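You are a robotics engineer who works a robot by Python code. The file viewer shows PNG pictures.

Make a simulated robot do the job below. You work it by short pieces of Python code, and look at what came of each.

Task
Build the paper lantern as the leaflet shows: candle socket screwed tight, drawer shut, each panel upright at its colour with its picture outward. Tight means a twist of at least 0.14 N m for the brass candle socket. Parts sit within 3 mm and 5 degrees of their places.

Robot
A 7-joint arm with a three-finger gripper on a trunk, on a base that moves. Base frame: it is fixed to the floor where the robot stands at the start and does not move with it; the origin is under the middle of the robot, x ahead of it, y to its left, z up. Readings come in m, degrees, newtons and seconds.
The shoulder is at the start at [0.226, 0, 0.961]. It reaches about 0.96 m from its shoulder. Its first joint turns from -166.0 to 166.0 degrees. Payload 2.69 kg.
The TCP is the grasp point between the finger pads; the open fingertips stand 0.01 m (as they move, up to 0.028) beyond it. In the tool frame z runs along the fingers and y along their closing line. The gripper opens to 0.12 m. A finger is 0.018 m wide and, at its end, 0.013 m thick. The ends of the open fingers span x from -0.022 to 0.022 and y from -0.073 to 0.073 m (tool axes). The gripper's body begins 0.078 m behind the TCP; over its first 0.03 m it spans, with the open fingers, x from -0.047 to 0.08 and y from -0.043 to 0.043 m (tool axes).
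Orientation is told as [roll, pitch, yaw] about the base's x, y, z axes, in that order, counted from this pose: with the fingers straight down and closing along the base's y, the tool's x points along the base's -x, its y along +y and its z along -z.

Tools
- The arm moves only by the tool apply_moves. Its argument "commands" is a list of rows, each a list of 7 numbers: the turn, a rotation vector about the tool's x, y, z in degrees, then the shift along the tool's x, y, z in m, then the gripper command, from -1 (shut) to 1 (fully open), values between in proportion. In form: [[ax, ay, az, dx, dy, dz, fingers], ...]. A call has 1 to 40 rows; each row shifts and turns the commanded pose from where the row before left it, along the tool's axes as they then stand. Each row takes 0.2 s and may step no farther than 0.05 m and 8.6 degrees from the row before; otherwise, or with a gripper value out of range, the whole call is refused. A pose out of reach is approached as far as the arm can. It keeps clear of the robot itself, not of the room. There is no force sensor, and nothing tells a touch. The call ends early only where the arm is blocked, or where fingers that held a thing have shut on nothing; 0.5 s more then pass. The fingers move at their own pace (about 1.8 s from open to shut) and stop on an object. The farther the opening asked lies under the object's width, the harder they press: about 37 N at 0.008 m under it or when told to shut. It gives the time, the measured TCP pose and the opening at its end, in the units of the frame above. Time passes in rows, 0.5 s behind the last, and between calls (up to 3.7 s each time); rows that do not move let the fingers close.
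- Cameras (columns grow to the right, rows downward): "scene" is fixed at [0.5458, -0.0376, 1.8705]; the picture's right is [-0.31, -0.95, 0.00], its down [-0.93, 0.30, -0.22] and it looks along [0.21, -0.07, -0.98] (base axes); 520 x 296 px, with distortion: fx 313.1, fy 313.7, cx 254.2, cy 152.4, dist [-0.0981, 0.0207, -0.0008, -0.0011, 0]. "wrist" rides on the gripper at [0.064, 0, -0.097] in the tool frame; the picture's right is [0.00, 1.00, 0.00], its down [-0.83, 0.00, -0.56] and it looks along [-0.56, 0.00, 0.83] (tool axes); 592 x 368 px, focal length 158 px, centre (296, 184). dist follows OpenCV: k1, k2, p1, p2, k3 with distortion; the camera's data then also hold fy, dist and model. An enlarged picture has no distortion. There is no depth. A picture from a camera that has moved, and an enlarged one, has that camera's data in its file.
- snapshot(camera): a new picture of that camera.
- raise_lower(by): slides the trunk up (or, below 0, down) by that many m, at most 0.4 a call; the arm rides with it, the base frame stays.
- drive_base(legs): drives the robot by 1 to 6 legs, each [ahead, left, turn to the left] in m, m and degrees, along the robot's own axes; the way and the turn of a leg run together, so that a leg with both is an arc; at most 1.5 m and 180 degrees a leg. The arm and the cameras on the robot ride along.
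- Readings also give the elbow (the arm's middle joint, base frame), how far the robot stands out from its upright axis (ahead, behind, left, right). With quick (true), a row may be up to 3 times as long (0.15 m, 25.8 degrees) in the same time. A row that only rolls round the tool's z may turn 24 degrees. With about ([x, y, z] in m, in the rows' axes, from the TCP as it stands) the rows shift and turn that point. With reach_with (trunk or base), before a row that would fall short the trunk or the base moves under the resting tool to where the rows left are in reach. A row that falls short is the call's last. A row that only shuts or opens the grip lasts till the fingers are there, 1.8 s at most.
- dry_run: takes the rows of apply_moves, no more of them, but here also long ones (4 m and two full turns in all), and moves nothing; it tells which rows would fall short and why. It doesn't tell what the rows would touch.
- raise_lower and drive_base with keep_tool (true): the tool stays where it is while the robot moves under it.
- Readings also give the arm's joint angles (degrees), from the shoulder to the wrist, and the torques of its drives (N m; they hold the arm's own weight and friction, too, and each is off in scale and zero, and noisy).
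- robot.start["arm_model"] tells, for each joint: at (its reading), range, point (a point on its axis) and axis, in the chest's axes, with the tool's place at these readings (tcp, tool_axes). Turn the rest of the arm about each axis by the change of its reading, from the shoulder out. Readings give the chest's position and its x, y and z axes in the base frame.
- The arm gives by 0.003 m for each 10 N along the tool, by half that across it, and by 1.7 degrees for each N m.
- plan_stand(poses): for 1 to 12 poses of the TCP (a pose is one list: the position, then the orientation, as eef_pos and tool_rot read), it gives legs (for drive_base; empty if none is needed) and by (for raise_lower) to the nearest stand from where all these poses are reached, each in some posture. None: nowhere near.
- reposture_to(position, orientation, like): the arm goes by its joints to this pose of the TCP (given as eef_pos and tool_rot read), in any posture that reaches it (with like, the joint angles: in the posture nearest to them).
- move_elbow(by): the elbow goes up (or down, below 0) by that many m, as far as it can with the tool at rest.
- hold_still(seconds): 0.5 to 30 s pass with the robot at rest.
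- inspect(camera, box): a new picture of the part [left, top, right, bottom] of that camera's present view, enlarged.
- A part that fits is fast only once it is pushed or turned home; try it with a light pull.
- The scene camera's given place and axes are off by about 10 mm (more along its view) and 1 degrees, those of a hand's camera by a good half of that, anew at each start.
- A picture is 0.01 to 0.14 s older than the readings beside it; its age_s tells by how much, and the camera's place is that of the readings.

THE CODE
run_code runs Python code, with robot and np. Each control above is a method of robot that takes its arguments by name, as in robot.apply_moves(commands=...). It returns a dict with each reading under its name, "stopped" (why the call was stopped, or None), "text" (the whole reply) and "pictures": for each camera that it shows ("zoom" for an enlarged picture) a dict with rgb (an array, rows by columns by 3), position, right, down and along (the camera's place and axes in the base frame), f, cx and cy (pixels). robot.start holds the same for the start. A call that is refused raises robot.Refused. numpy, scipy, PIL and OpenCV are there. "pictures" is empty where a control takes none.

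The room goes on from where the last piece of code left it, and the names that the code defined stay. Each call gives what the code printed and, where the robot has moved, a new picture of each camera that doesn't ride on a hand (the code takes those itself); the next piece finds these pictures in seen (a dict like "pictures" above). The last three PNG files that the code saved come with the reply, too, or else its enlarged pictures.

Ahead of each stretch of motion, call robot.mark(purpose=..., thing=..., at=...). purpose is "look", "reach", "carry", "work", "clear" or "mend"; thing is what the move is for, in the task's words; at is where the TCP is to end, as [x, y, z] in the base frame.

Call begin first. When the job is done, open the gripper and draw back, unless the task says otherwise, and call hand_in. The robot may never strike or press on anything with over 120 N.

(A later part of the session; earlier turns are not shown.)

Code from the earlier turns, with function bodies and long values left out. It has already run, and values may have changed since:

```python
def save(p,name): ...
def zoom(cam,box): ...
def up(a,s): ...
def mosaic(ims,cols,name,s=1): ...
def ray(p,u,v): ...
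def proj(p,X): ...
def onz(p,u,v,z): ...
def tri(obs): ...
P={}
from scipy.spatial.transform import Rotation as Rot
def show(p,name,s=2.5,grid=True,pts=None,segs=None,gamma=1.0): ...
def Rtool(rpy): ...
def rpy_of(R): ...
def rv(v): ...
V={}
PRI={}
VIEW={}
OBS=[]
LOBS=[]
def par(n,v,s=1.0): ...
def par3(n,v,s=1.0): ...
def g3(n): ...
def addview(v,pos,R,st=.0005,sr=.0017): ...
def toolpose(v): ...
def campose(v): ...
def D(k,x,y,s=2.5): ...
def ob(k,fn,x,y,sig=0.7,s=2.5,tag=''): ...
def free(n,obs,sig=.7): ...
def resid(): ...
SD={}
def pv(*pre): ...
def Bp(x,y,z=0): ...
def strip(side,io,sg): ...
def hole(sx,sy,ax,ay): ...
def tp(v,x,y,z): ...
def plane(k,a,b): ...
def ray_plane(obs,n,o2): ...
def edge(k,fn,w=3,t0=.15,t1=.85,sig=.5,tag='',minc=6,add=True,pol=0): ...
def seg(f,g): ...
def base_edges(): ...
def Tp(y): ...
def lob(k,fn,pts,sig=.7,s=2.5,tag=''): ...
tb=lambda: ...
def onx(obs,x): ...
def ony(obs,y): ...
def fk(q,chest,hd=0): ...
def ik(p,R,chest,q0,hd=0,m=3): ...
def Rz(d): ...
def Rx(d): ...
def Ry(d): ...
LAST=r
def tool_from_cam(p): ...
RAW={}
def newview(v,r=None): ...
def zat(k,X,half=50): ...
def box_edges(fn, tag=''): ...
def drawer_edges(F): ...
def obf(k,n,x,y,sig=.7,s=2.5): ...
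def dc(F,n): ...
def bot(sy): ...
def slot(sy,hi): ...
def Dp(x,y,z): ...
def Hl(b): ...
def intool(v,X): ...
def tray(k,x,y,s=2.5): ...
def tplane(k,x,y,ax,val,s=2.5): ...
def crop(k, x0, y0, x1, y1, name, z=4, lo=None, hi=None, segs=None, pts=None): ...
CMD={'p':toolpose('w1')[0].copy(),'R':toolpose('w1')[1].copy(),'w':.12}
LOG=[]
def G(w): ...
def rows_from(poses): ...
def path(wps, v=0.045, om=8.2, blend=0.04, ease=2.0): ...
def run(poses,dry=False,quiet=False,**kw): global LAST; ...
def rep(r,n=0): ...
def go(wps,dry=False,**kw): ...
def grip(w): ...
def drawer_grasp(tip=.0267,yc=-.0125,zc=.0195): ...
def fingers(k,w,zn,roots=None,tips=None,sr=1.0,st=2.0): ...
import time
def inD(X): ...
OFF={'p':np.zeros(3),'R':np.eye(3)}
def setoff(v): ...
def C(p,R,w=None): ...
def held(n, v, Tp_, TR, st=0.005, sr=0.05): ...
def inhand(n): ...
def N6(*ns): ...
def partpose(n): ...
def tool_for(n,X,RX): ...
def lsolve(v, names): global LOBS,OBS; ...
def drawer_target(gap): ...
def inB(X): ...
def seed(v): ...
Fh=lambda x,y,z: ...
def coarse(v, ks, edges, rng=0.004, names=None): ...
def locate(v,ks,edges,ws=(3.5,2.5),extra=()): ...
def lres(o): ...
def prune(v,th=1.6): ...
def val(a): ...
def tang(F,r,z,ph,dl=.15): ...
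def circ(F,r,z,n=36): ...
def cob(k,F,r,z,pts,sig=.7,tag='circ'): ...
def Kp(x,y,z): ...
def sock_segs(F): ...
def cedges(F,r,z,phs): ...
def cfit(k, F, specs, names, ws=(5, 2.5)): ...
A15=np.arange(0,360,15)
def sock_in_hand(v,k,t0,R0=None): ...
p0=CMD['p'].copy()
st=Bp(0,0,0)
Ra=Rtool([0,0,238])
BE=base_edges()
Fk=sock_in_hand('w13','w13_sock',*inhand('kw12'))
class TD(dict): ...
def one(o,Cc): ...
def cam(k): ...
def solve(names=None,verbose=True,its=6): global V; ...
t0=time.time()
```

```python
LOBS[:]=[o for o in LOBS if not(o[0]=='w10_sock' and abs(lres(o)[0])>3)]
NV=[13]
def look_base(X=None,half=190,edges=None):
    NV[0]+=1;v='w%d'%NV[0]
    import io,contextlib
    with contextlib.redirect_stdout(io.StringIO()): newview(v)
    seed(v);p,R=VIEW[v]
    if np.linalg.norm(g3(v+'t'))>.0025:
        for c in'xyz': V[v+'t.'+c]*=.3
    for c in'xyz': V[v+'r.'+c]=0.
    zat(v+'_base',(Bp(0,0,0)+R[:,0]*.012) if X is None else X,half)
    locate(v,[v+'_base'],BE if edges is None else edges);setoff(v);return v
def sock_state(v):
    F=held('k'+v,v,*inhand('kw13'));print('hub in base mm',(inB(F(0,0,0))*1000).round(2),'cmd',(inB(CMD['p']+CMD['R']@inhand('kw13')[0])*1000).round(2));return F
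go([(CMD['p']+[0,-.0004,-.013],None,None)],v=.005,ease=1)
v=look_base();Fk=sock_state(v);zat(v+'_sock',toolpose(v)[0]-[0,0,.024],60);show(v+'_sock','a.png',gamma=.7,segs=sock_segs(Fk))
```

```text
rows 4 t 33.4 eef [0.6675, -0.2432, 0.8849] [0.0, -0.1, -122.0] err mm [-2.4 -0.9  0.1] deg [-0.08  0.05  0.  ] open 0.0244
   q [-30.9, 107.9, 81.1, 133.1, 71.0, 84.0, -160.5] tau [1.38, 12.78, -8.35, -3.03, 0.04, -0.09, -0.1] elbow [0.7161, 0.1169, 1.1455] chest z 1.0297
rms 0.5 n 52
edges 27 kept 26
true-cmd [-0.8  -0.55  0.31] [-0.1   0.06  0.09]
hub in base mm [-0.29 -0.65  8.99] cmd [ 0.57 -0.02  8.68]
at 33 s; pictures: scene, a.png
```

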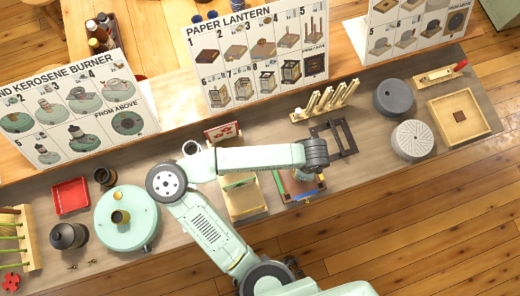

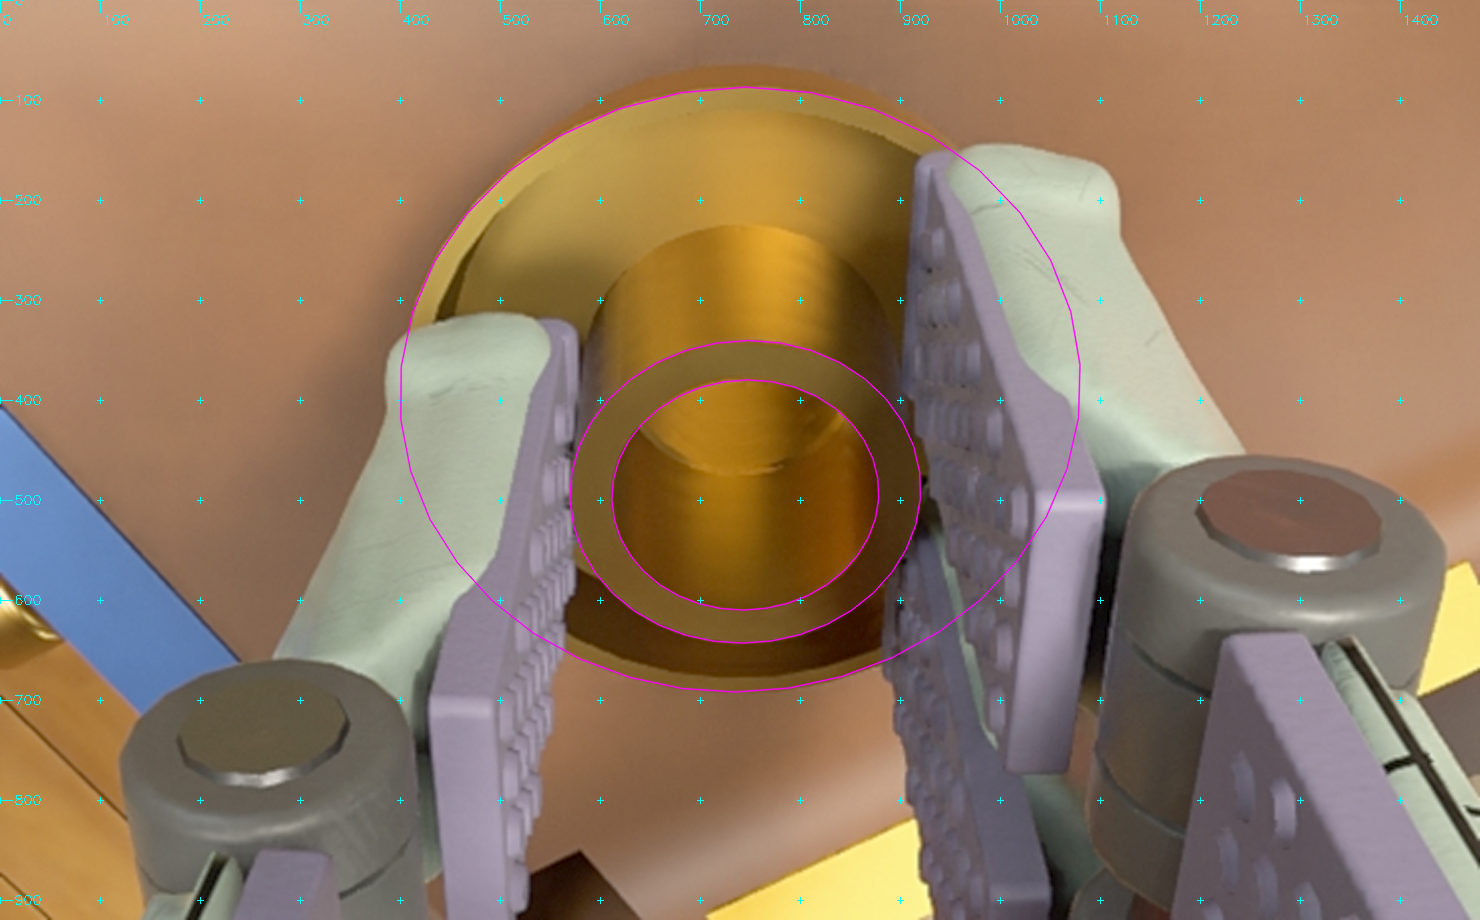

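```python
def jac(r):
    q=np.array(r['joint angles']);p,R,pts,ax=fk(q,r['chest position'],r['robot x, y, heading'][2])
    return p,R,pts,ax
def gravY(r):
    p,R,pts,ax=jac(r);M=[((pts[1]+pts[3])/2,3),((pts[3]+pts[5])/2,4),(pts[5],5),(p-R[:,2]*.11,7)]
    Y=np.zeros((7,4+7))
    for j,(c,n) in enumerate(M):
        for i in range(n): Y[i,j]=ax[i]@np.cross(c-pts[i],[0,0,9.81])
    Y[:,4:]=np.eye(7);return Y
TS=np.array([.35,.5,.45,.35,.2,.2,.05])
def gfit(rs):
    global GTH
    A=np.vstack([gravY(r)/TS[:,None] for r in rs]);b=np.concatenate([np.array(r['joint torques'])/TS for r in rs]);GTH=np.linalg.lstsq(A,b,rcond=None)[0]
    print('gravity fit res',((A@GTH-b).reshape(-1,7)*TS).std(0).round(2),GTH.round(2))
def force(r=None):
    r=r or LAST;p,R,pts,ax=jac(r);c=p+R[:,2]*.03;d=np.array(r['joint torques'])-gravY(r)@GTH
    J=np.array([np.cross(ax[i],c-pts[i]) for i in range(7)])
    F=np.linalg.lstsq(J[:6]/TS[:6,None],d[:6]/TS[:6],rcond=None)[0];print('force by hand',F.round(1),'twist',round(d[6],3));return F
gfit([l[1] for i,l in enumerate(LOG[:-1]) if abs(l[1]['t']-19.7)>.1]+[robot.start])
for l in LOG: force(l[1])
robot.mark(purpose='work',thing='brass candle socket',at=(Bp(0,0,.052)).tolist())
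go([(CMD['p']+[.0003,.0006,-.0025],None,None)],v=.003,ease=1)
v=look_base();Fk=sock_state(v);force()
```

```text
gravity fit res [0.29 0.53 0.54 0.24 0.17 0.14 0.04] [ 7653.65 -7648.85  3825.98     1.05     0.72     2.06    -1.6     -0.26
     1.87     0.02    -0.11]
force by hand [0.3 0.6 0.4] twist -0.041
force by hand [ 1.4 -1.1 -3.9] twist -0.011
force by hand [ 0.3  0.2 -0.4] twist 0.019
force by hand [-0.2  0.2  1.9] twist -0.071
force by hand [-0.3  0.2  2.2] twist 0.029
force by hand [-0.2 -0.1  2.2] twist 0.059
force by hand [ 1.4 -0.3 -2.8] twist 0.039
force by hand [ 0.3 -0.1 -3.1] twist 0.019
force by hand [-0.3 -0.   2. ] twist -0.021
force by hand [3.7 0.7 1.2] twist 0.029
force by hand [-0.2  0.2 -0.4] twist -0.052
force by hand [-0.3 -0.4  1.3] twist 0.018
force by hand [-0.2  0.2  0.2] twist 0.068
force by hand [-0.3  0.1  1.9] twist -0.032
force by hand [-0.3 -0.9 -1.7] twist 0.008
rows 2 t 34.2 eef [0.6682, -0.2421, 0.8822] [0.0, -0.1, -122.0] err mm [-2.  -0.4 -0.1] deg [-0.08  0.05  0.  ] open 0.0244
   q [-30.9, 107.7, 81.6, 133.2, 71.4, 83.7, -160.5] tau [0.61, 12.86, -9.29, -3.22, 0.04, -0.03, -0.18] elbow [0.7127, 0.1143, 1.1431] chest z 1.0297
rms 0.64 n 54
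edges 27 kept 27
true-cmd [-1.17 -0.96 -0.64] [-0.09  0.03  0.05]
hub in base mm [-0.33 -0.44  5.54] cmd [0.88 0.58 6.18]
force by hand [-0.  -0.2  1.3] twist -0.072
at 34 s; pictures: scene, 138_zoom.png
```

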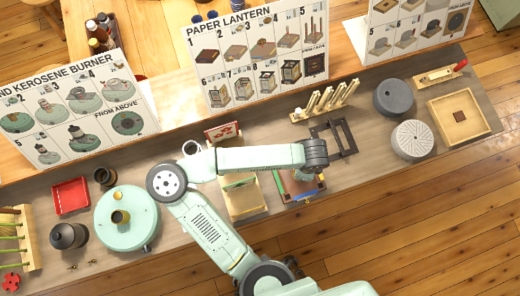

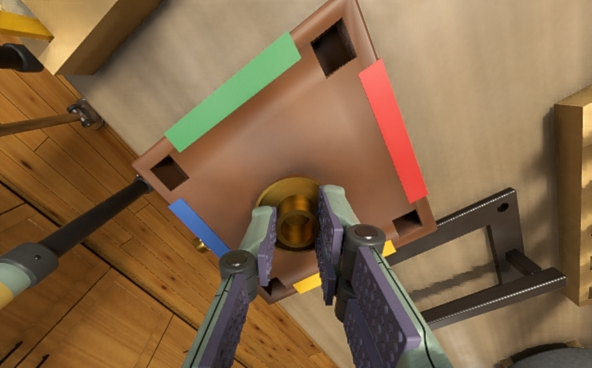

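```python
go([(CMD['p']+[.0002,.0002,-.003],None,None)],v=.003,ease=1)
v=look_base();zat(v+'_sock',toolpose(v)[0]-[0,0,.024],60);Fk=sock_in_hand(v,v+'_sock',*inhand('kw13'));print(inB(Fk(0,0,0))*1000);force();show(v+'_sock','a.png',s=1.5,grid=False,gamma=.7,segs=sock_segs(Fk))
```

```text
rows 3 t 34.9 eef [0.669, -0.242, 0.88] [0.0, 0.0, -122.0] err mm [-1.4 -0.5  0.7] deg [-0. -0.  0.] open 0.0244
   q [-30.8, 107.7, 82.0, 133.3, 71.6, 83.6, -160.7] tau [2.19, 12.36, -8.39, -3.36, 0.13, -0.96, -0.22] elbow [0.7172, 0.1155, 1.1432] chest z 1.0298
rms 0.57 n 54
edges 27 kept 27
true-cmd [-1.39 -0.75  0.71] [0.04 0.09 0.09]
rms 0.5 n 105
circle pts 51
hub bottom in tool [ 0.03 -0.   51.73] axis [-0.0015  0.0076 -1.    ]
[-0.2799 -0.1045  3.6771]
force by hand [-0.3 -4.1 -3.5] twist -0.112
at 35 s; pictures: scene, a.png
```

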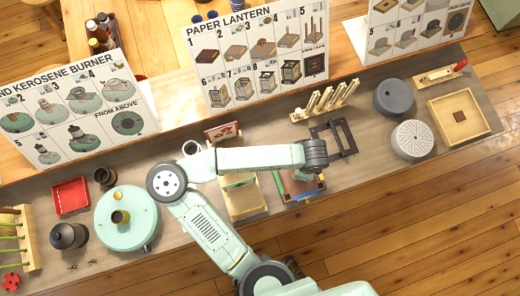

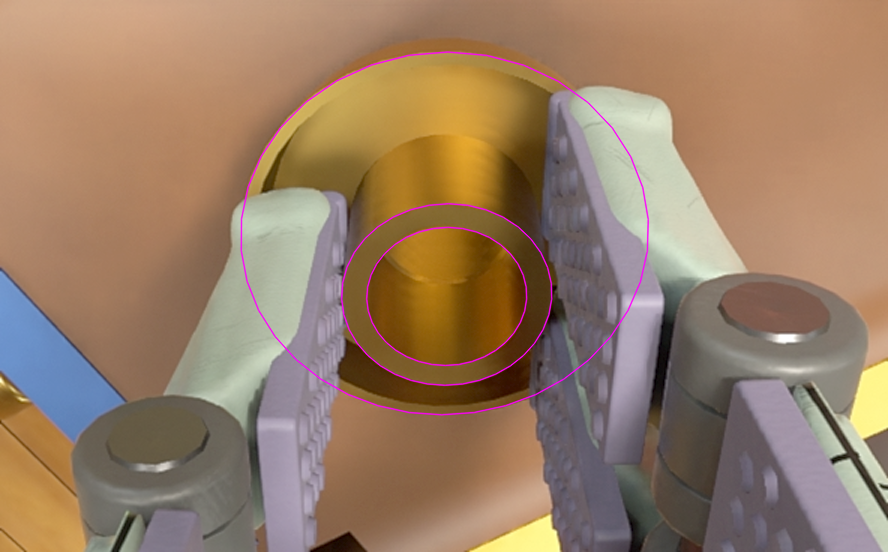

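```python
def twist(deg,dz=0,step=20,w=None,dxy=(0,0)):
    n=int(np.ceil(abs(deg)/step));p,R=CMD['p'].copy(),CMD['R'].copy();w=CMD['w'] if w is None else w
    return run([(p+np.array([*dxy,dz])*(i+1)/n,R@Rz(deg*(i+1)/n),w) for i in range(n)])
def sock_look():
    v=look_base();zat(v+'_sock',toolpose(v)[0]-[0,0,.024],60);Fk=sock_in_hand(v,v+'_sock',*inhand('kw13'));print('HUB',(inB(Fk(0,0,0))*1000).round(2));force()
    a=show(v+'_sock',None,s=1.25,grid=False,gamma=.7);b=show(v+'_base',None,s=1.25,grid=False,gamma=.8,segs=[e() for e,t in BE]);mosaic([a,b],2,'a.png');return v
twist(110)
v=sock_look()
```

```text
rows 6 t 36.5 eef [0.6694, -0.242, 0.8797] [0.0, 0.2, 127.8] err mm [-1.  -0.5  0.4] deg [-0.16 -0.12 -0.2 ] open 0.0244
   q [-28.5, 95.1, 77.0, 133.5, 77.5, 95.8, -54.0] tau [0.86, 13.29, -8.68, -2.31, -0.14, 0.02, -0.05] elbow [0.735, 0.1124, 1.0726] chest z 1.0315
rms 0.86 n 52
edges 27 kept 26
true-cmd [-1.18 -0.29  0.45] [-0.04 -0.2  -0.03]
rms 0.71 n 117
circle pts 65
hub bottom in tool [-0.04  0.39 51.66] axis [ 0.0033 -0.0048 -1.    ]
HUB [-0.15  0.04  3.49]
force by hand [-0.2 -0.2 -0.5] twist 0.058
at 37 s; pictures: scene, a.png
```

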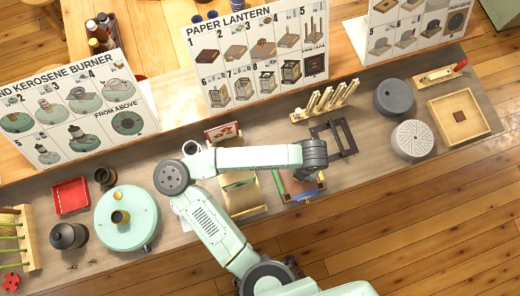

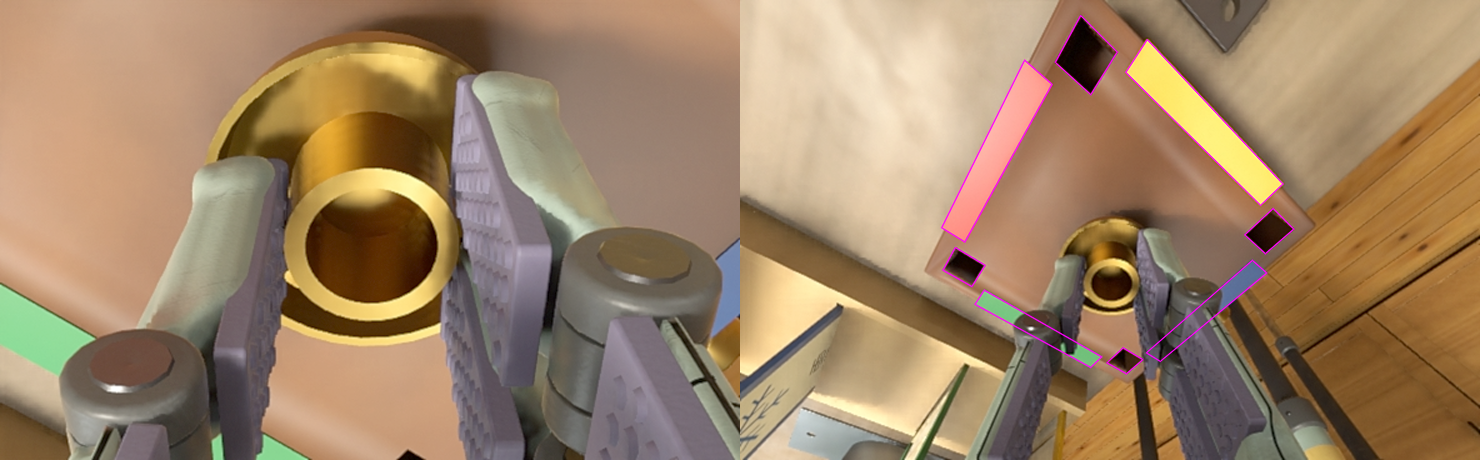

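```python
twist(110,-.0018)
v=sock_look()
```

```text
rows 6 t 38.1 eef [0.6687, -0.2427, 0.8792] [-0.3, 0.1, 17.6] err mm [-1.7 -1.2  1.7] deg [-0.32  0.   -0.4 ] open 0.0244
   q [-28.1, 92.6, 76.0, 133.5, 78.5, 98.1, 55.9] tau [0.46, 13.75, -7.12, -1.88, -0.02, 0.68, -0.07] elbow [0.7356, 0.107, 1.0567] chest z 1.0313
rms 0.71 n 48
edges 28 kept 24
true-cmd [-0.94 -0.6   1.87] [-0.27 -0.03 -0.22]
rms 0.74 n 108
circle pts 60
hub bottom in tool [ 0.01  0.35 51.52] axis [ 0.0028 -0.0046 -1.    ]
HUB [0.15 0.06 3.25]
force by hand [ 0.7  1.9 -4. ] twist 0.038
at 38 s; pictures: scene, a.png
```

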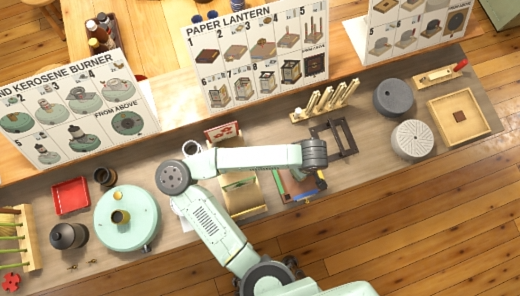

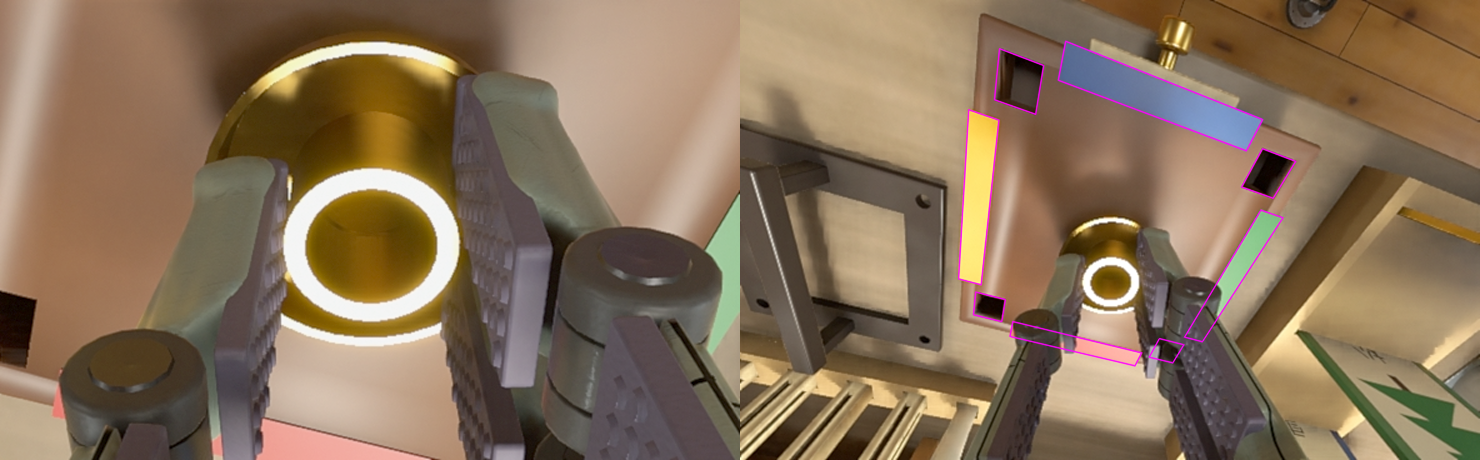

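```python
twist(104,-.0003,step=22)
v=sock_look()
grip(.033)
twist(-322,.0012,step=23.5)
v=sock_look()
```

```text
rows 5 t 39.6 eef [0.6686, -0.2424, 0.8788] [-0.2, -0.1, -86.2] err mm [-1.8 -0.9  1.6] deg [-0.11  0.19 -0.2 ] open 0.0244
   q [-27.6, 91.0, 75.3, 133.3, 78.9, 99.7, 159.5] tau [0.6, 12.95, -7.21, -1.32, -0.12, 0.32, -0.04] elbow [0.7377, 0.1075, 1.0457] chest z 1.0316
rms 0.49 n 46
edges 25 kept 23
true-cmd [-1.35 -0.72  1.76] [-0.16  0.2  -0.1 ]
rms 0.44 n 101
circle pts 55
hub bottom in tool [ 0.02  0.24 51.62] axis [-0.0034 -0.0004 -1.    ]
HUB [-0.11 -0.27  2.74]
force by hand [-0.2  0.9 -4.9] twist 0.068
rows 1 t 40.5 eef [0.668, -0.2418, 0.8786] [-0.4, -0.1, -86.6] err mm [-2.4 -0.3  1.4] deg [-0.13  0.39 -0.6 ] open 0.0328
   q [-27.6, 90.9, 75.4, 133.5, 78.9, 99.7, 159.6] tau [0.03, 13.87, -8.26, -1.89, 0.32, 0.19, -0.05] elbow [0.7365, 0.1078, 1.0476] chest z 1.0315
rows 14 t 43.8 eef [0.6682, -0.2411, 0.8787] [0.1, -0.1, -124.0] err mm [-2.2  0.4  0.3] deg [-0.14 -0.03  0.  ] open 0.0328
   q [-31.2, 109.8, 82.9, 133.5, 70.7, 81.3, -158.1] tau [0.17, 13.19, -8.89, -3.51, -0.05, 0.02, -0.08] elbow [0.7104, 0.1149, 1.1559] chest z 1.0317
rms 0.37 n 54
edges 28 kept 27
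true-cmd [-1.89 -0.77  0.68] [-0.15 -0.01  0.2 ]
rms 0.44 n 104
circle pts 50
hub bottom in tool [ 0.5   0.22 50.89] axis [-0.0014  0.0044 -1.    ]
HUB [-0.23 -0.04  3.59]
force by hand [0.2 0.5 1.5] twist 0.028
at 44 s; pictures: scene, a.png
```

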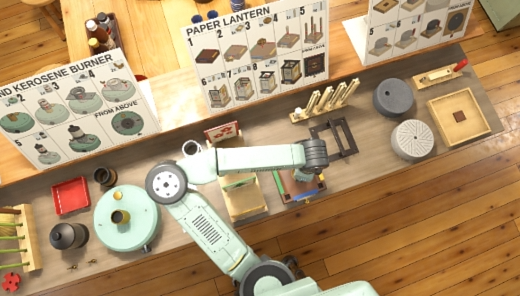

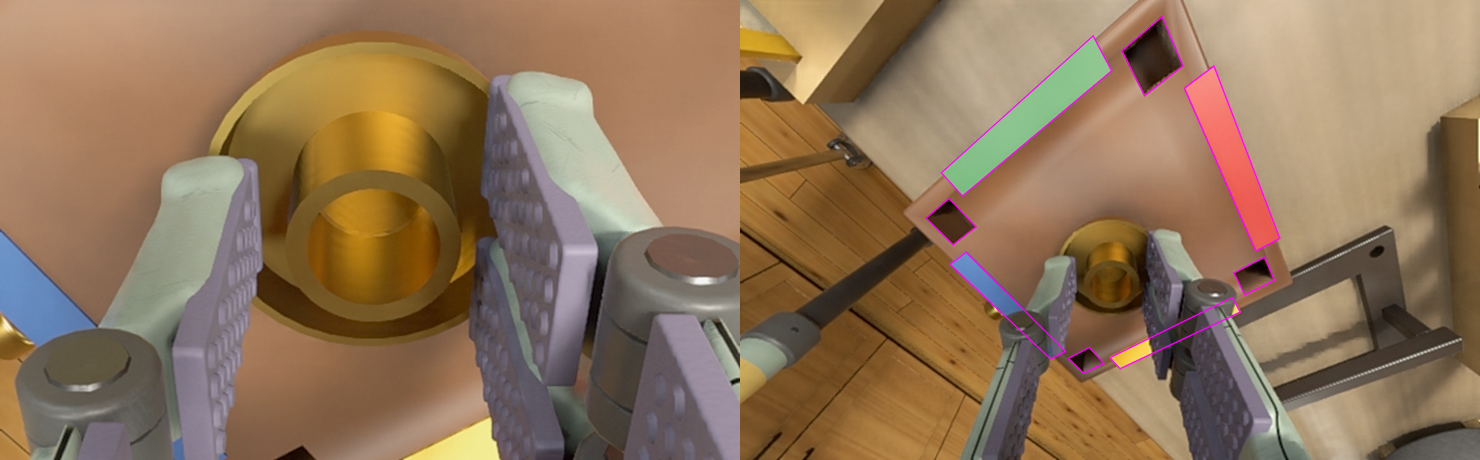

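```python
import io,contextlib
def quiet(f,*a,**k):
    with contextlib.redirect_stdout(io.StringIO()): return f(*a,**k)
def sock_h(v):
    n='kh_'+v;par(n,.003,.01);par('kl_'+v,0,.01);R=toolpose(v)[1]
    def F(x,y,z): return Bp(0,0,z+V[n])+R[:,0]*[1,1,0]*x+R[:,1]*[1,1,0]*(V['kl_'+v]-y)
    quiet(cfit,v+'_sock',F,[('K_ro','K_z',A15),('K_ri','K_z',A15),('K_R','K_dz',A15)],[n,'kl_'+v],ws=(6,2.5))
    print(v,'yaw %.0f'%rpy_of(R)[2],'h %.2f'%(V[n]*1000),'lat %.2f'%(V['kl_'+v]*1000),'tcp z over base %.2f'%(inB(toolpose(v)[0])[2]*1000))
for i in range(16,NV[0]+1): sock_h('w%d'%i)
```

```text
w16 yaw -122 h 4.12 lat 0.13 tcp z over base 55.41
w17 yaw 128 h 3.68 lat 0.02 tcp z over base 55.16
w18 yaw 18 h 3.46 lat 0.00 tcp z over base 54.78
w19 yaw -86 h 3.24 lat -0.03 tcp z over base 54.36
w20 yaw -124 h 3.84 lat -0.10 tcp z over base 54.48
at 44 s; pictures: none, as the robot has not moved
```

```python
def stroke(deg,pre=-.001,dz=-.001,step=22,dxy=(0,0)):
    n=int(np.ceil(abs(deg)/step));p,R=CMD['p'].copy(),CMD['R'].copy()
    return run([(p+np.array([*dxy,pre])*min(1,(i+1)/2)+np.array([0,0,dz])*(i+1)/n,R@Rz(deg*(i+1)/n),CMD['w']) for i in range(n)])
grip(.020)
stroke(322,-.0012,-.001,dxy=(.0003,0))
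v=quiet(sock_look);sock_h(v);force()
```

```text
rows 1 t 44.8 eef [0.669, -0.2425, 0.8796] [-0.1, -0.2, -124.4] err mm [-1.4 -1.   1.2] deg [-0.11  0.2  -0.4 ] open 0.0245
   q [-31.0, 109.8, 82.9, 133.4, 70.7, 81.4, -157.7] tau [0.75, 13.08, -9.13, -3.56, 0.07, -0.01, -0.13] elbow [0.7092, 0.1139, 1.1568] chest z 1.0318
rows 15 t 48.3 eef [0.6667, -0.2422, 0.8777] [0.0, -0.2, -86.2] err mm [-4.  -0.7  1.5] deg [-0.2  -0.01 -0.2 ] open 0.0245
   q [-28.0, 92.6, 76.3, 133.6, 78.7, 97.9, 159.6] tau [-0.06, 13.5, -7.35, -1.9, 0.13, 0.59, -0.05] elbow [0.7386, 0.1098, 1.0548] chest z 1.0326
w21 yaw -86 h 3.11 lat -0.04 tcp z over base 53.29
force by hand [ 1.3  1.8 -4. ] twist 0.058
at 48 s; pictures: scene, a.png
```

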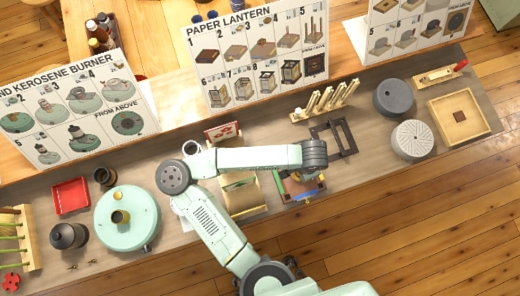

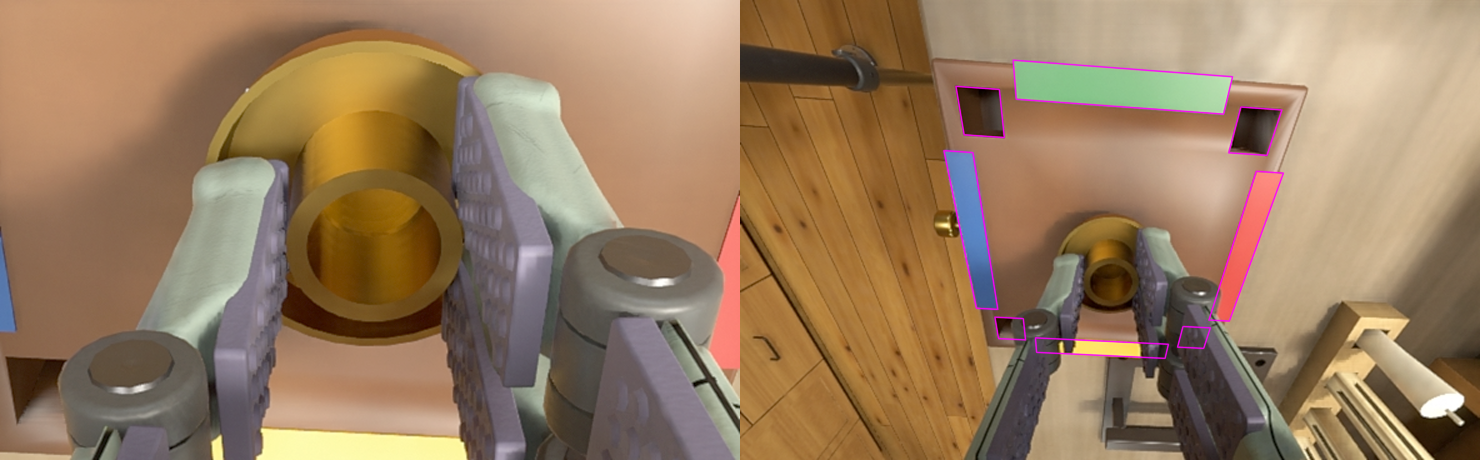

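```python
print(inhand('kw21')[0]*1000)
grip(.040)
v=quiet(sock_look);sock_h(v);force();print(inhand('k'+v)[0]*1000)
show(v+'_sock','a.png',gamma=.7)
```

```text
[ 0.9337  0.3362 50.5965]
rows 1 t 49.1 eef [0.669, -0.2417, 0.8787] [0.1, -0.2, -86.3] err mm [-1.7 -0.2  2.5] deg [-0.19 -0.11 -0.3 ] open 0.0399
   q [-28.1, 92.5, 76.2, 133.7, 78.8, 97.9, 159.7] tau [1.14, 13.37, -7.28, -1.84, -0.02, -0.05, -0.16] elbow [0.7378, 0.1106, 1.0597] chest z 1.0326
w22 yaw -86 h 3.08 lat -0.03 tcp z over base 53.28
force by hand [ 0.  -0.6 -4.7] twist -0.052
[ 0.1919 -0.0039 50.564 ]
at 49 s; pictures: scene, a.png
```

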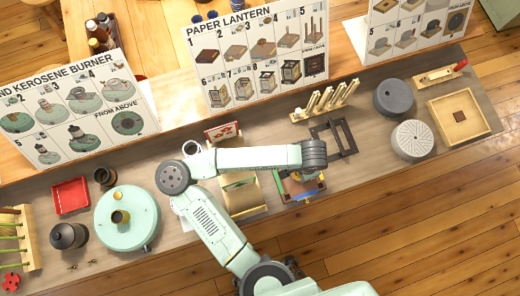

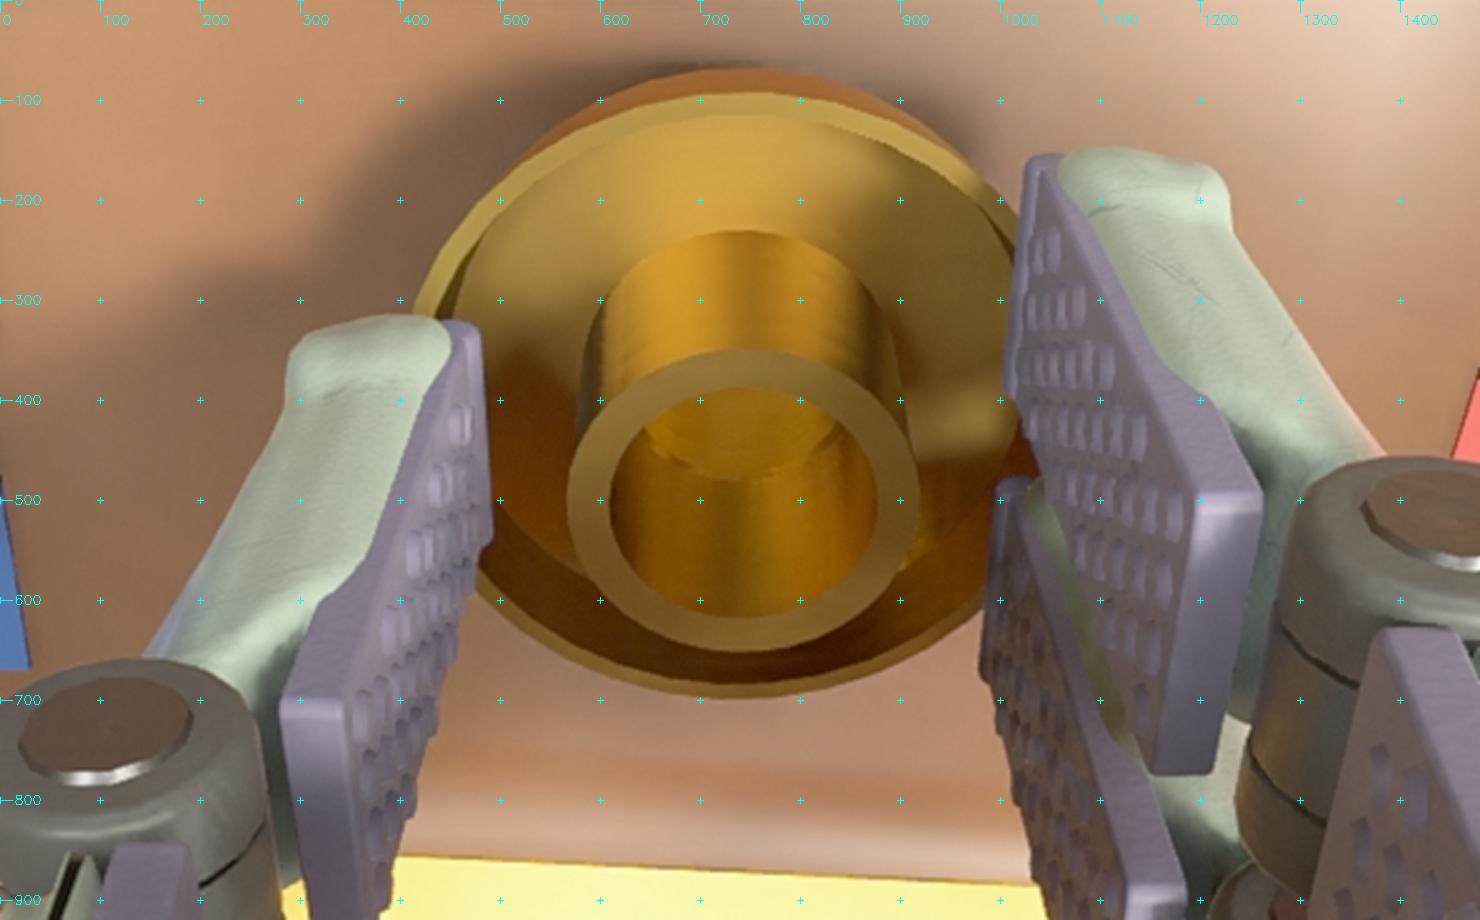

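```python
def rewind(deg,lift,w=.034):
    n=int(np.ceil(abs(deg)/23.5));p,R=CMD['p'].copy()+[0,0,lift],CMD['R'].copy()
    return run(([(p,R,w)] if lift else [])+[(p,R@Rz(-deg*(i+1)/n),w) for i in range(n)])
rewind(322,.005)
v=quiet(sock_look);sock_h(v);force();print(inhand('k'+v)[0]*1000)
```

```text
rows 15 t 52.6 eef [0.6689, -0.2426, 0.8799] [0.0, 0.1, -124.1] err mm [-1.8 -1.1 -1.3] deg [ 0.08 -0.06 -0.1 ] open 0.0341
   q [-31.0, 110.4, 82.9, 133.3, 70.3, 81.2, -157.8] tau [0.93, 13.06, -8.96, -3.6, -0.09, 0.07, -0.06] elbow [0.7131, 0.1123, 1.1593] chest z 1.0307
w23 yaw -124 h 2.92 lat 0.00 tcp z over base 55.89
force by hand [-0.3 -0.   1.6] twist 0.048
[-0.1834 -0.3124 51.243 ]
at 53 s; pictures: scene, a.png
```

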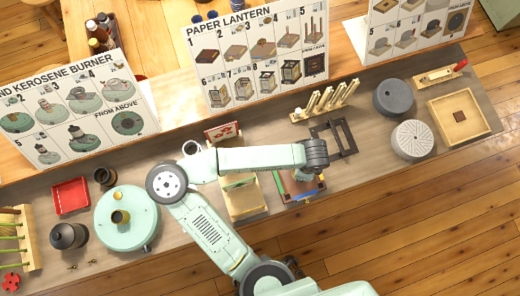

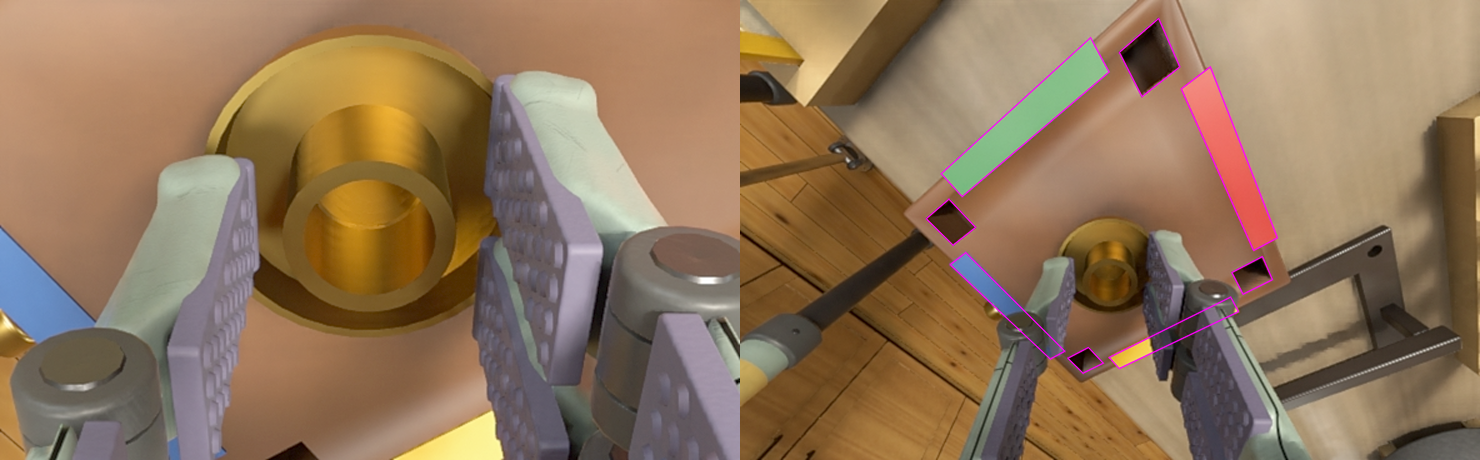

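```python
grip(.020)
stroke(322,0,-.001)
v=quiet(sock_look);sock_h(v);force()
```

```text
rows 1 t 53.6 eef [0.6685, -0.2423, 0.8798] [-0.2, 0.0, -124.1] err mm [-2.2 -0.8 -1.4] deg [ 0.11  0.17 -0.1 ] open 0.0249
   q [-31.0, 110.4, 83.0, 133.2, 70.2, 81.2, -157.7] tau [0.62, 13.37, -8.94, -4.45, 0.62, -0.1, -0.13] elbow [0.7131, 0.1123, 1.1593] chest z 1.0307
rows 15 t 57.3 eef [0.6681, -0.2423, 0.8817] [-0.1, -0.2, -86.5] err mm [-2.6 -0.8  1.5] deg [-0.21  0.09 -0.5 ] open 0.0244
   q [-27.9, 92.4, 75.8, 133.4, 78.4, 98.3, 160.0] tau [-0.28, 13.7, -8.38, -1.1, 0.15, 0.73, -0.04] elbow [0.7349, 0.1122, 1.0523] chest z 1.0311
w24 yaw -86 h 2.15 lat -0.03 tcp z over base 55.01
force by hand [ 0.6  2.6 -1.1] twist 0.068
at 57 s; pictures: scene, a.png
```

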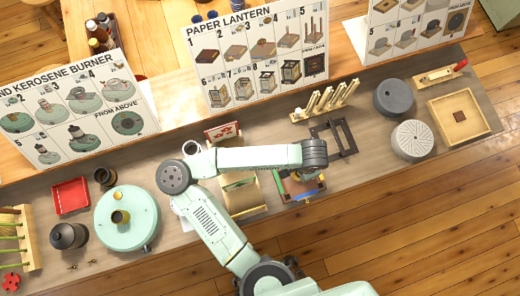

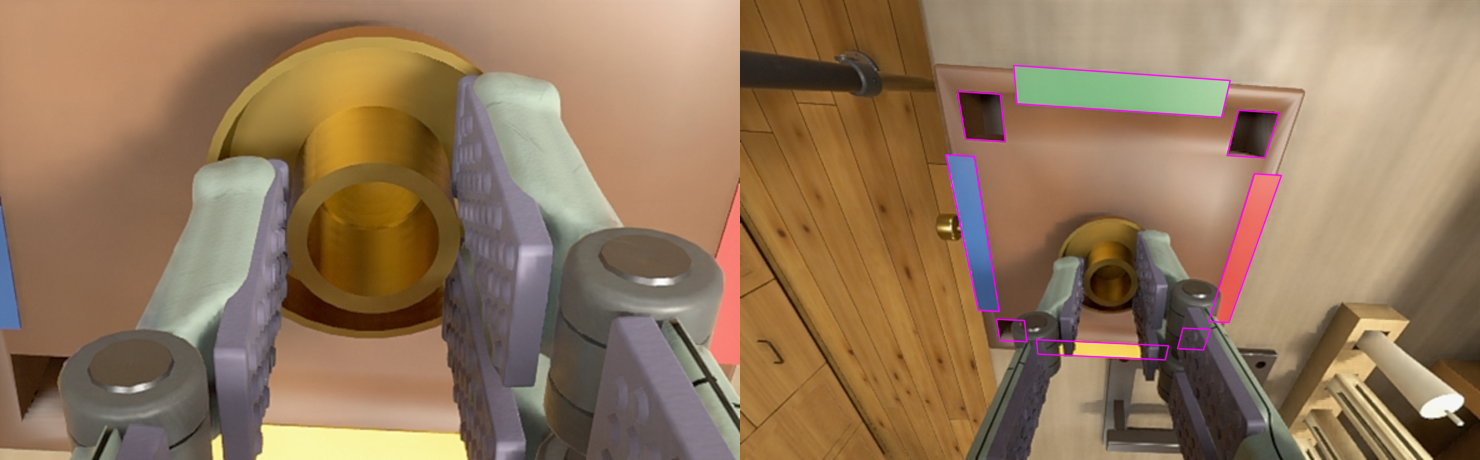

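```python
grip(.034)
rewind(322,0)
v=quiet(sock_look);sock_h(v)
grip(.020)
stroke(322,0,-.0009)
v=quiet(sock_look);sock_h(v);force()
```

```text
rows 1 t 57.8 eef [0.6694, -0.2415, 0.8794] [-0.2, -0.2, -86.2] err mm [-1.3  0.  -0.8] deg [-0.21  0.19 -0.2 ] open 0.0341
   q [-28.1, 92.3, 76.0, 133.5, 78.5, 98.3, 159.8] tau [0.77, 14.28, -8.95, -1.72, -0.06, 0.02, -0.14] elbow [0.7359, 0.1073, 1.0553] chest z 1.031
rows 14 t 61.1 eef [0.669, -0.2423, 0.8803] [0.2, -0.2, -124.2] err mm [-1.7 -0.8  0.1] deg [-0.28 -0.05 -0.2 ] open 0.0341
   q [-31.2, 109.3, 82.6, 133.4, 71.0, 81.8, -158.0] tau [0.32, 12.69, -8.62, -3.65, -0.08, -0.01, -0.12] elbow [0.7118, 0.1147, 1.1534] chest z 1.0304
w25 yaw -124 h 2.02 lat 0.04 tcp z over base 54.64
rows 1 t 62.1 eef [0.6687, -0.242, 0.8802] [-0.1, -0.1, -124.1] err mm [-2.  -0.5 -0. ] deg [-0.03  0.14 -0.1 ] open 0.0243
   q [-31.2, 109.3, 82.6, 133.4, 70.9, 81.8, -157.9] tau [0.74, 12.96, -8.82, -4.69, 0.64, -0.09, -0.09] elbow [0.7118, 0.1147, 1.1534] chest z 1.0304
rows 15 t 65.7 eef [0.669, -0.2413, 0.8787] [-0.3, 0.0, -86.4] err mm [-1.7  0.2 -0.6] deg [-0.02  0.3  -0.4 ] open 0.0243
   q [-27.7, 91.8, 75.7, 133.3, 78.6, 99.0, 159.7] tau [0.57, 13.13, -7.86, -2.52, 0.17, 0.22, -0.02] elbow [0.736, 0.1082, 1.0476] chest z 1.0305
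w26 yaw -86 h 1.32 lat 0.15 tcp z over base 53.86
force by hand [ 1.3 -0.  -3.4] twist 0.088
at 66 s; pictures: scene, a.png
```

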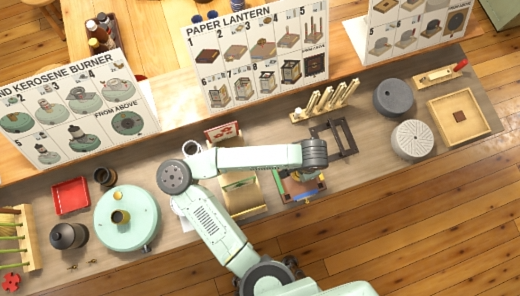

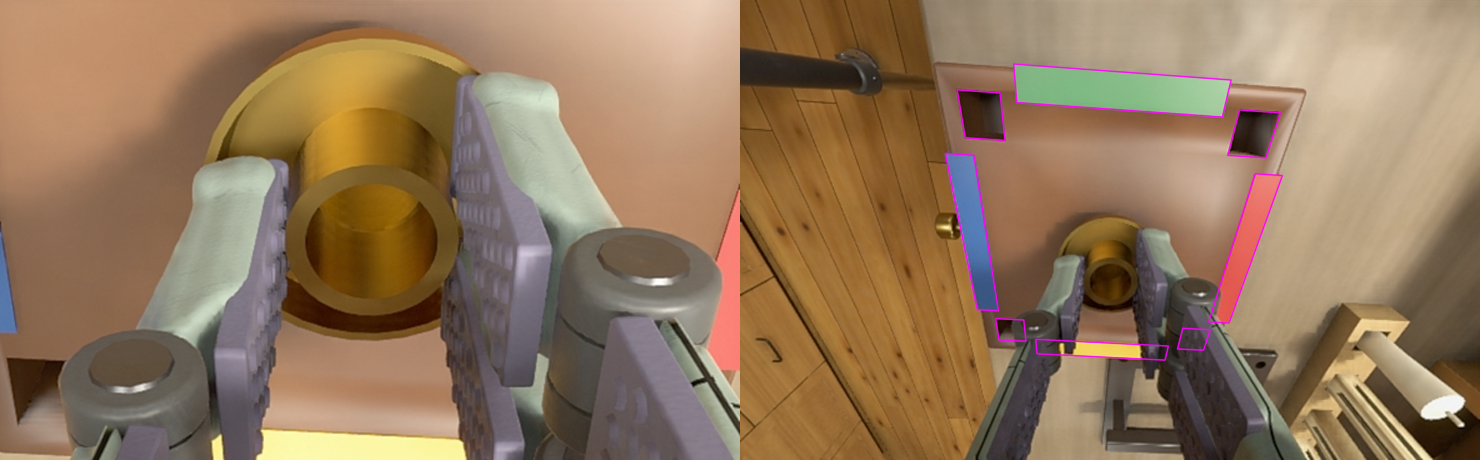

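```python
grip(.034)
rewind(322,0)
grip(.020)
tot=0
for d in [88,44,44,44,44,44]:
    r=twist(d,-d/360*.001,step=22);tot+=d;tw=r['joint torques'][6]-GTH[-1];print('>>',tot,round(tw,3))
    if tw>.17: break
v=quiet(sock_look);sock_h(v);force()
```

```text
rows 1 t 66.2 eef [0.6695, -0.2423, 0.8776] [-0.3, 0.0, -86.6] err mm [-1.2 -0.8 -1.7] deg [-0.02  0.3  -0.6 ] open 0.0339
   q [-27.7, 91.7, 75.8, 133.3, 78.8, 99.0, 159.9] tau [1.24, 13.65, -9.43, -1.93, -0.05, 0.11, -0.2] elbow [0.7376, 0.1064, 1.0473] chest z 1.0304
rows 14 t 69.5 eef [0.6697, -0.2419, 0.8781] [0.2, 0.0, -124.2] err mm [-1.  -0.4 -1.2] deg [-0.11 -0.17 -0.2 ] open 0.0339
   q [-31.5, 112.2, 83.9, 133.6, 69.8, 79.0, -157.0] tau [0.39, 12.45, -8.53, -3.24, -0.11, 0.11, -0.08] elbow [0.7029, 0.1182, 1.1701] chest z 1.0304
rows 1 t 70.5 eef [0.6687, -0.2424, 0.8781] [0.1, 0.0, -124.2] err mm [-2.  -0.9 -1.2] deg [-0.06 -0.08 -0.2 ] open 0.0245
   q [-31.5, 112.2, 84.0, 133.6, 69.8, 79.0, -157.0] tau [0.56, 12.92, -8.86, -3.33, 0.03, -0.06, -0.15] elbow [0.7029, 0.1182, 1.1701] chest z 1.0305
rows 4 t 71.7 eef [0.6691, -0.2424, 0.8777] [0.0, 0.2, 148.2] err mm [-1.6 -0.9 -1.4] deg [-0.11 -0.17  0.2 ] open 0.0245
   q [-29.8, 101.2, 79.7, 133.6, 75.1, 89.6, -72.7] tau [0.75, 12.88, -8.48, -2.73, 0.1, -0.03, 0.07] elbow [0.7286, 0.1139, 1.104] chest z 1.0305
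>> 88 0.178
w27 yaw 148 h 1.08 lat 0.04 tcp z over base 52.89
force by hand [ 0.4 -0.5 -1.6] twist 0.178
at 72 s; pictures: scene, a.png
```

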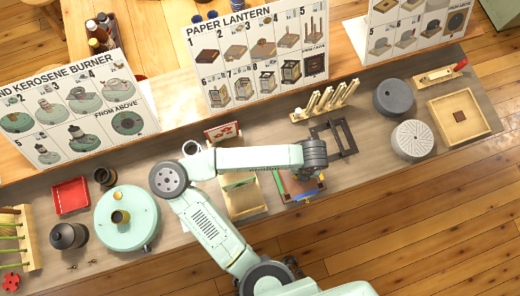

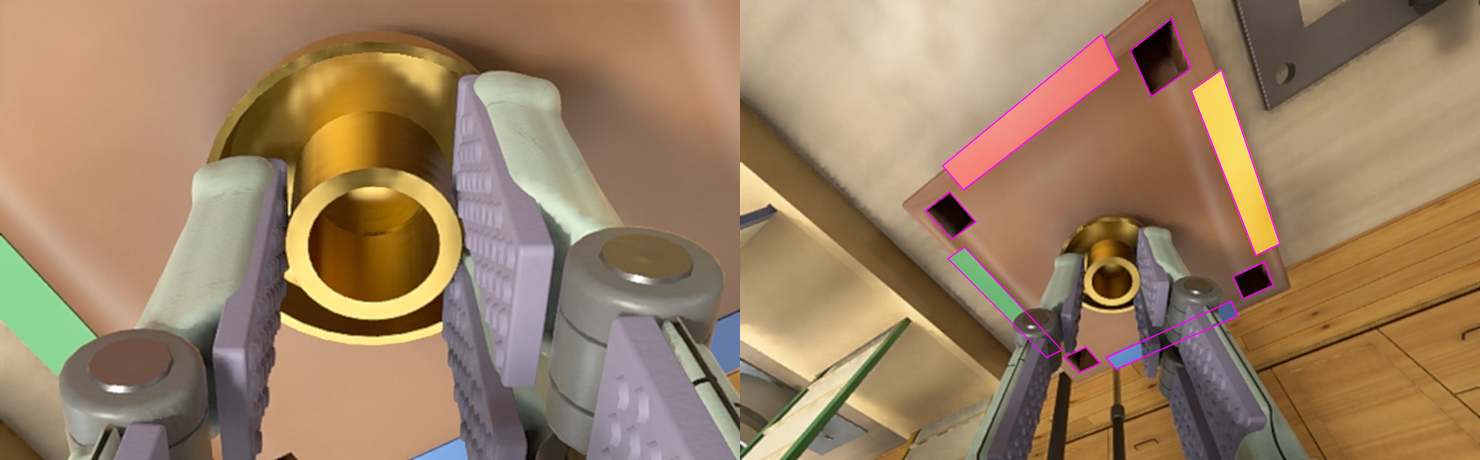

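```python
r=twist(14);force()
```

```text
rows 1 t 72.3 eef [0.6689, -0.241, 0.8766] [0.0, 0.1, 134.0] err mm [-1.8  0.5 -2.5] deg [-0.07 -0.07  0.  ] open 0.0245
   q [-29.5, 99.2, 78.9, 133.6, 76.0, 91.5, -59.1] tau [0.51, 13.12, -8.68, -2.46, 0.22, 0.16, -0.29] elbow [0.7272, 0.1139, 1.094] chest z 1.0303
force by hand [ 0.8  0.1 -1. ] twist -0.182
at 72 s; pictures: scene
```

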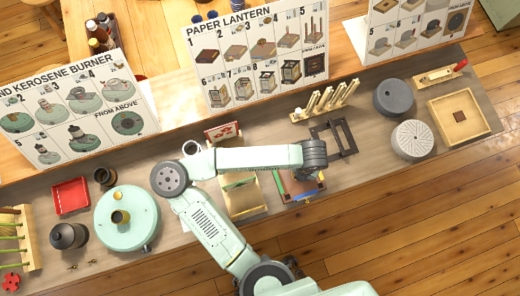

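```python
def twist_s(steps):
    p,R=CMD['p'].copy(),CMD['R'].copy()
    return run([(p,R@Rz(a),CMD['w']) for a in np.cumsum(steps)])
r=twist_s([12,10,5,2,1]);force()
v=quiet(sock_look);sock_h(v)
show('w27_sock','b.png',gamma=.8);show(v+'_sock','c.png',gamma=.8)
```

```text
rows 5 t 73.5 eef [0.6694, -0.2411, 0.8765] [0.1, 0.3, 104.0] err mm [-1.3  0.4 -2.6] deg [-0.32  0.02 -0.  ] open 0.0245
   q [-29.1, 96.5, 77.9, 133.5, 77.0, 94.0, -29.5] tau [1.06, 12.79, -8.02, -1.81, -0.41, 0.23, 0.03] elbow [0.7309, 0.113, 1.0761] chest z 1.0303
force by hand [-1.2  0.6 -2.1] twist 0.138
w28 yaw 104 h 1.01 lat -0.06 tcp z over base 52.40
at 73 s; pictures: scene, a.png, b.png, c.png
```

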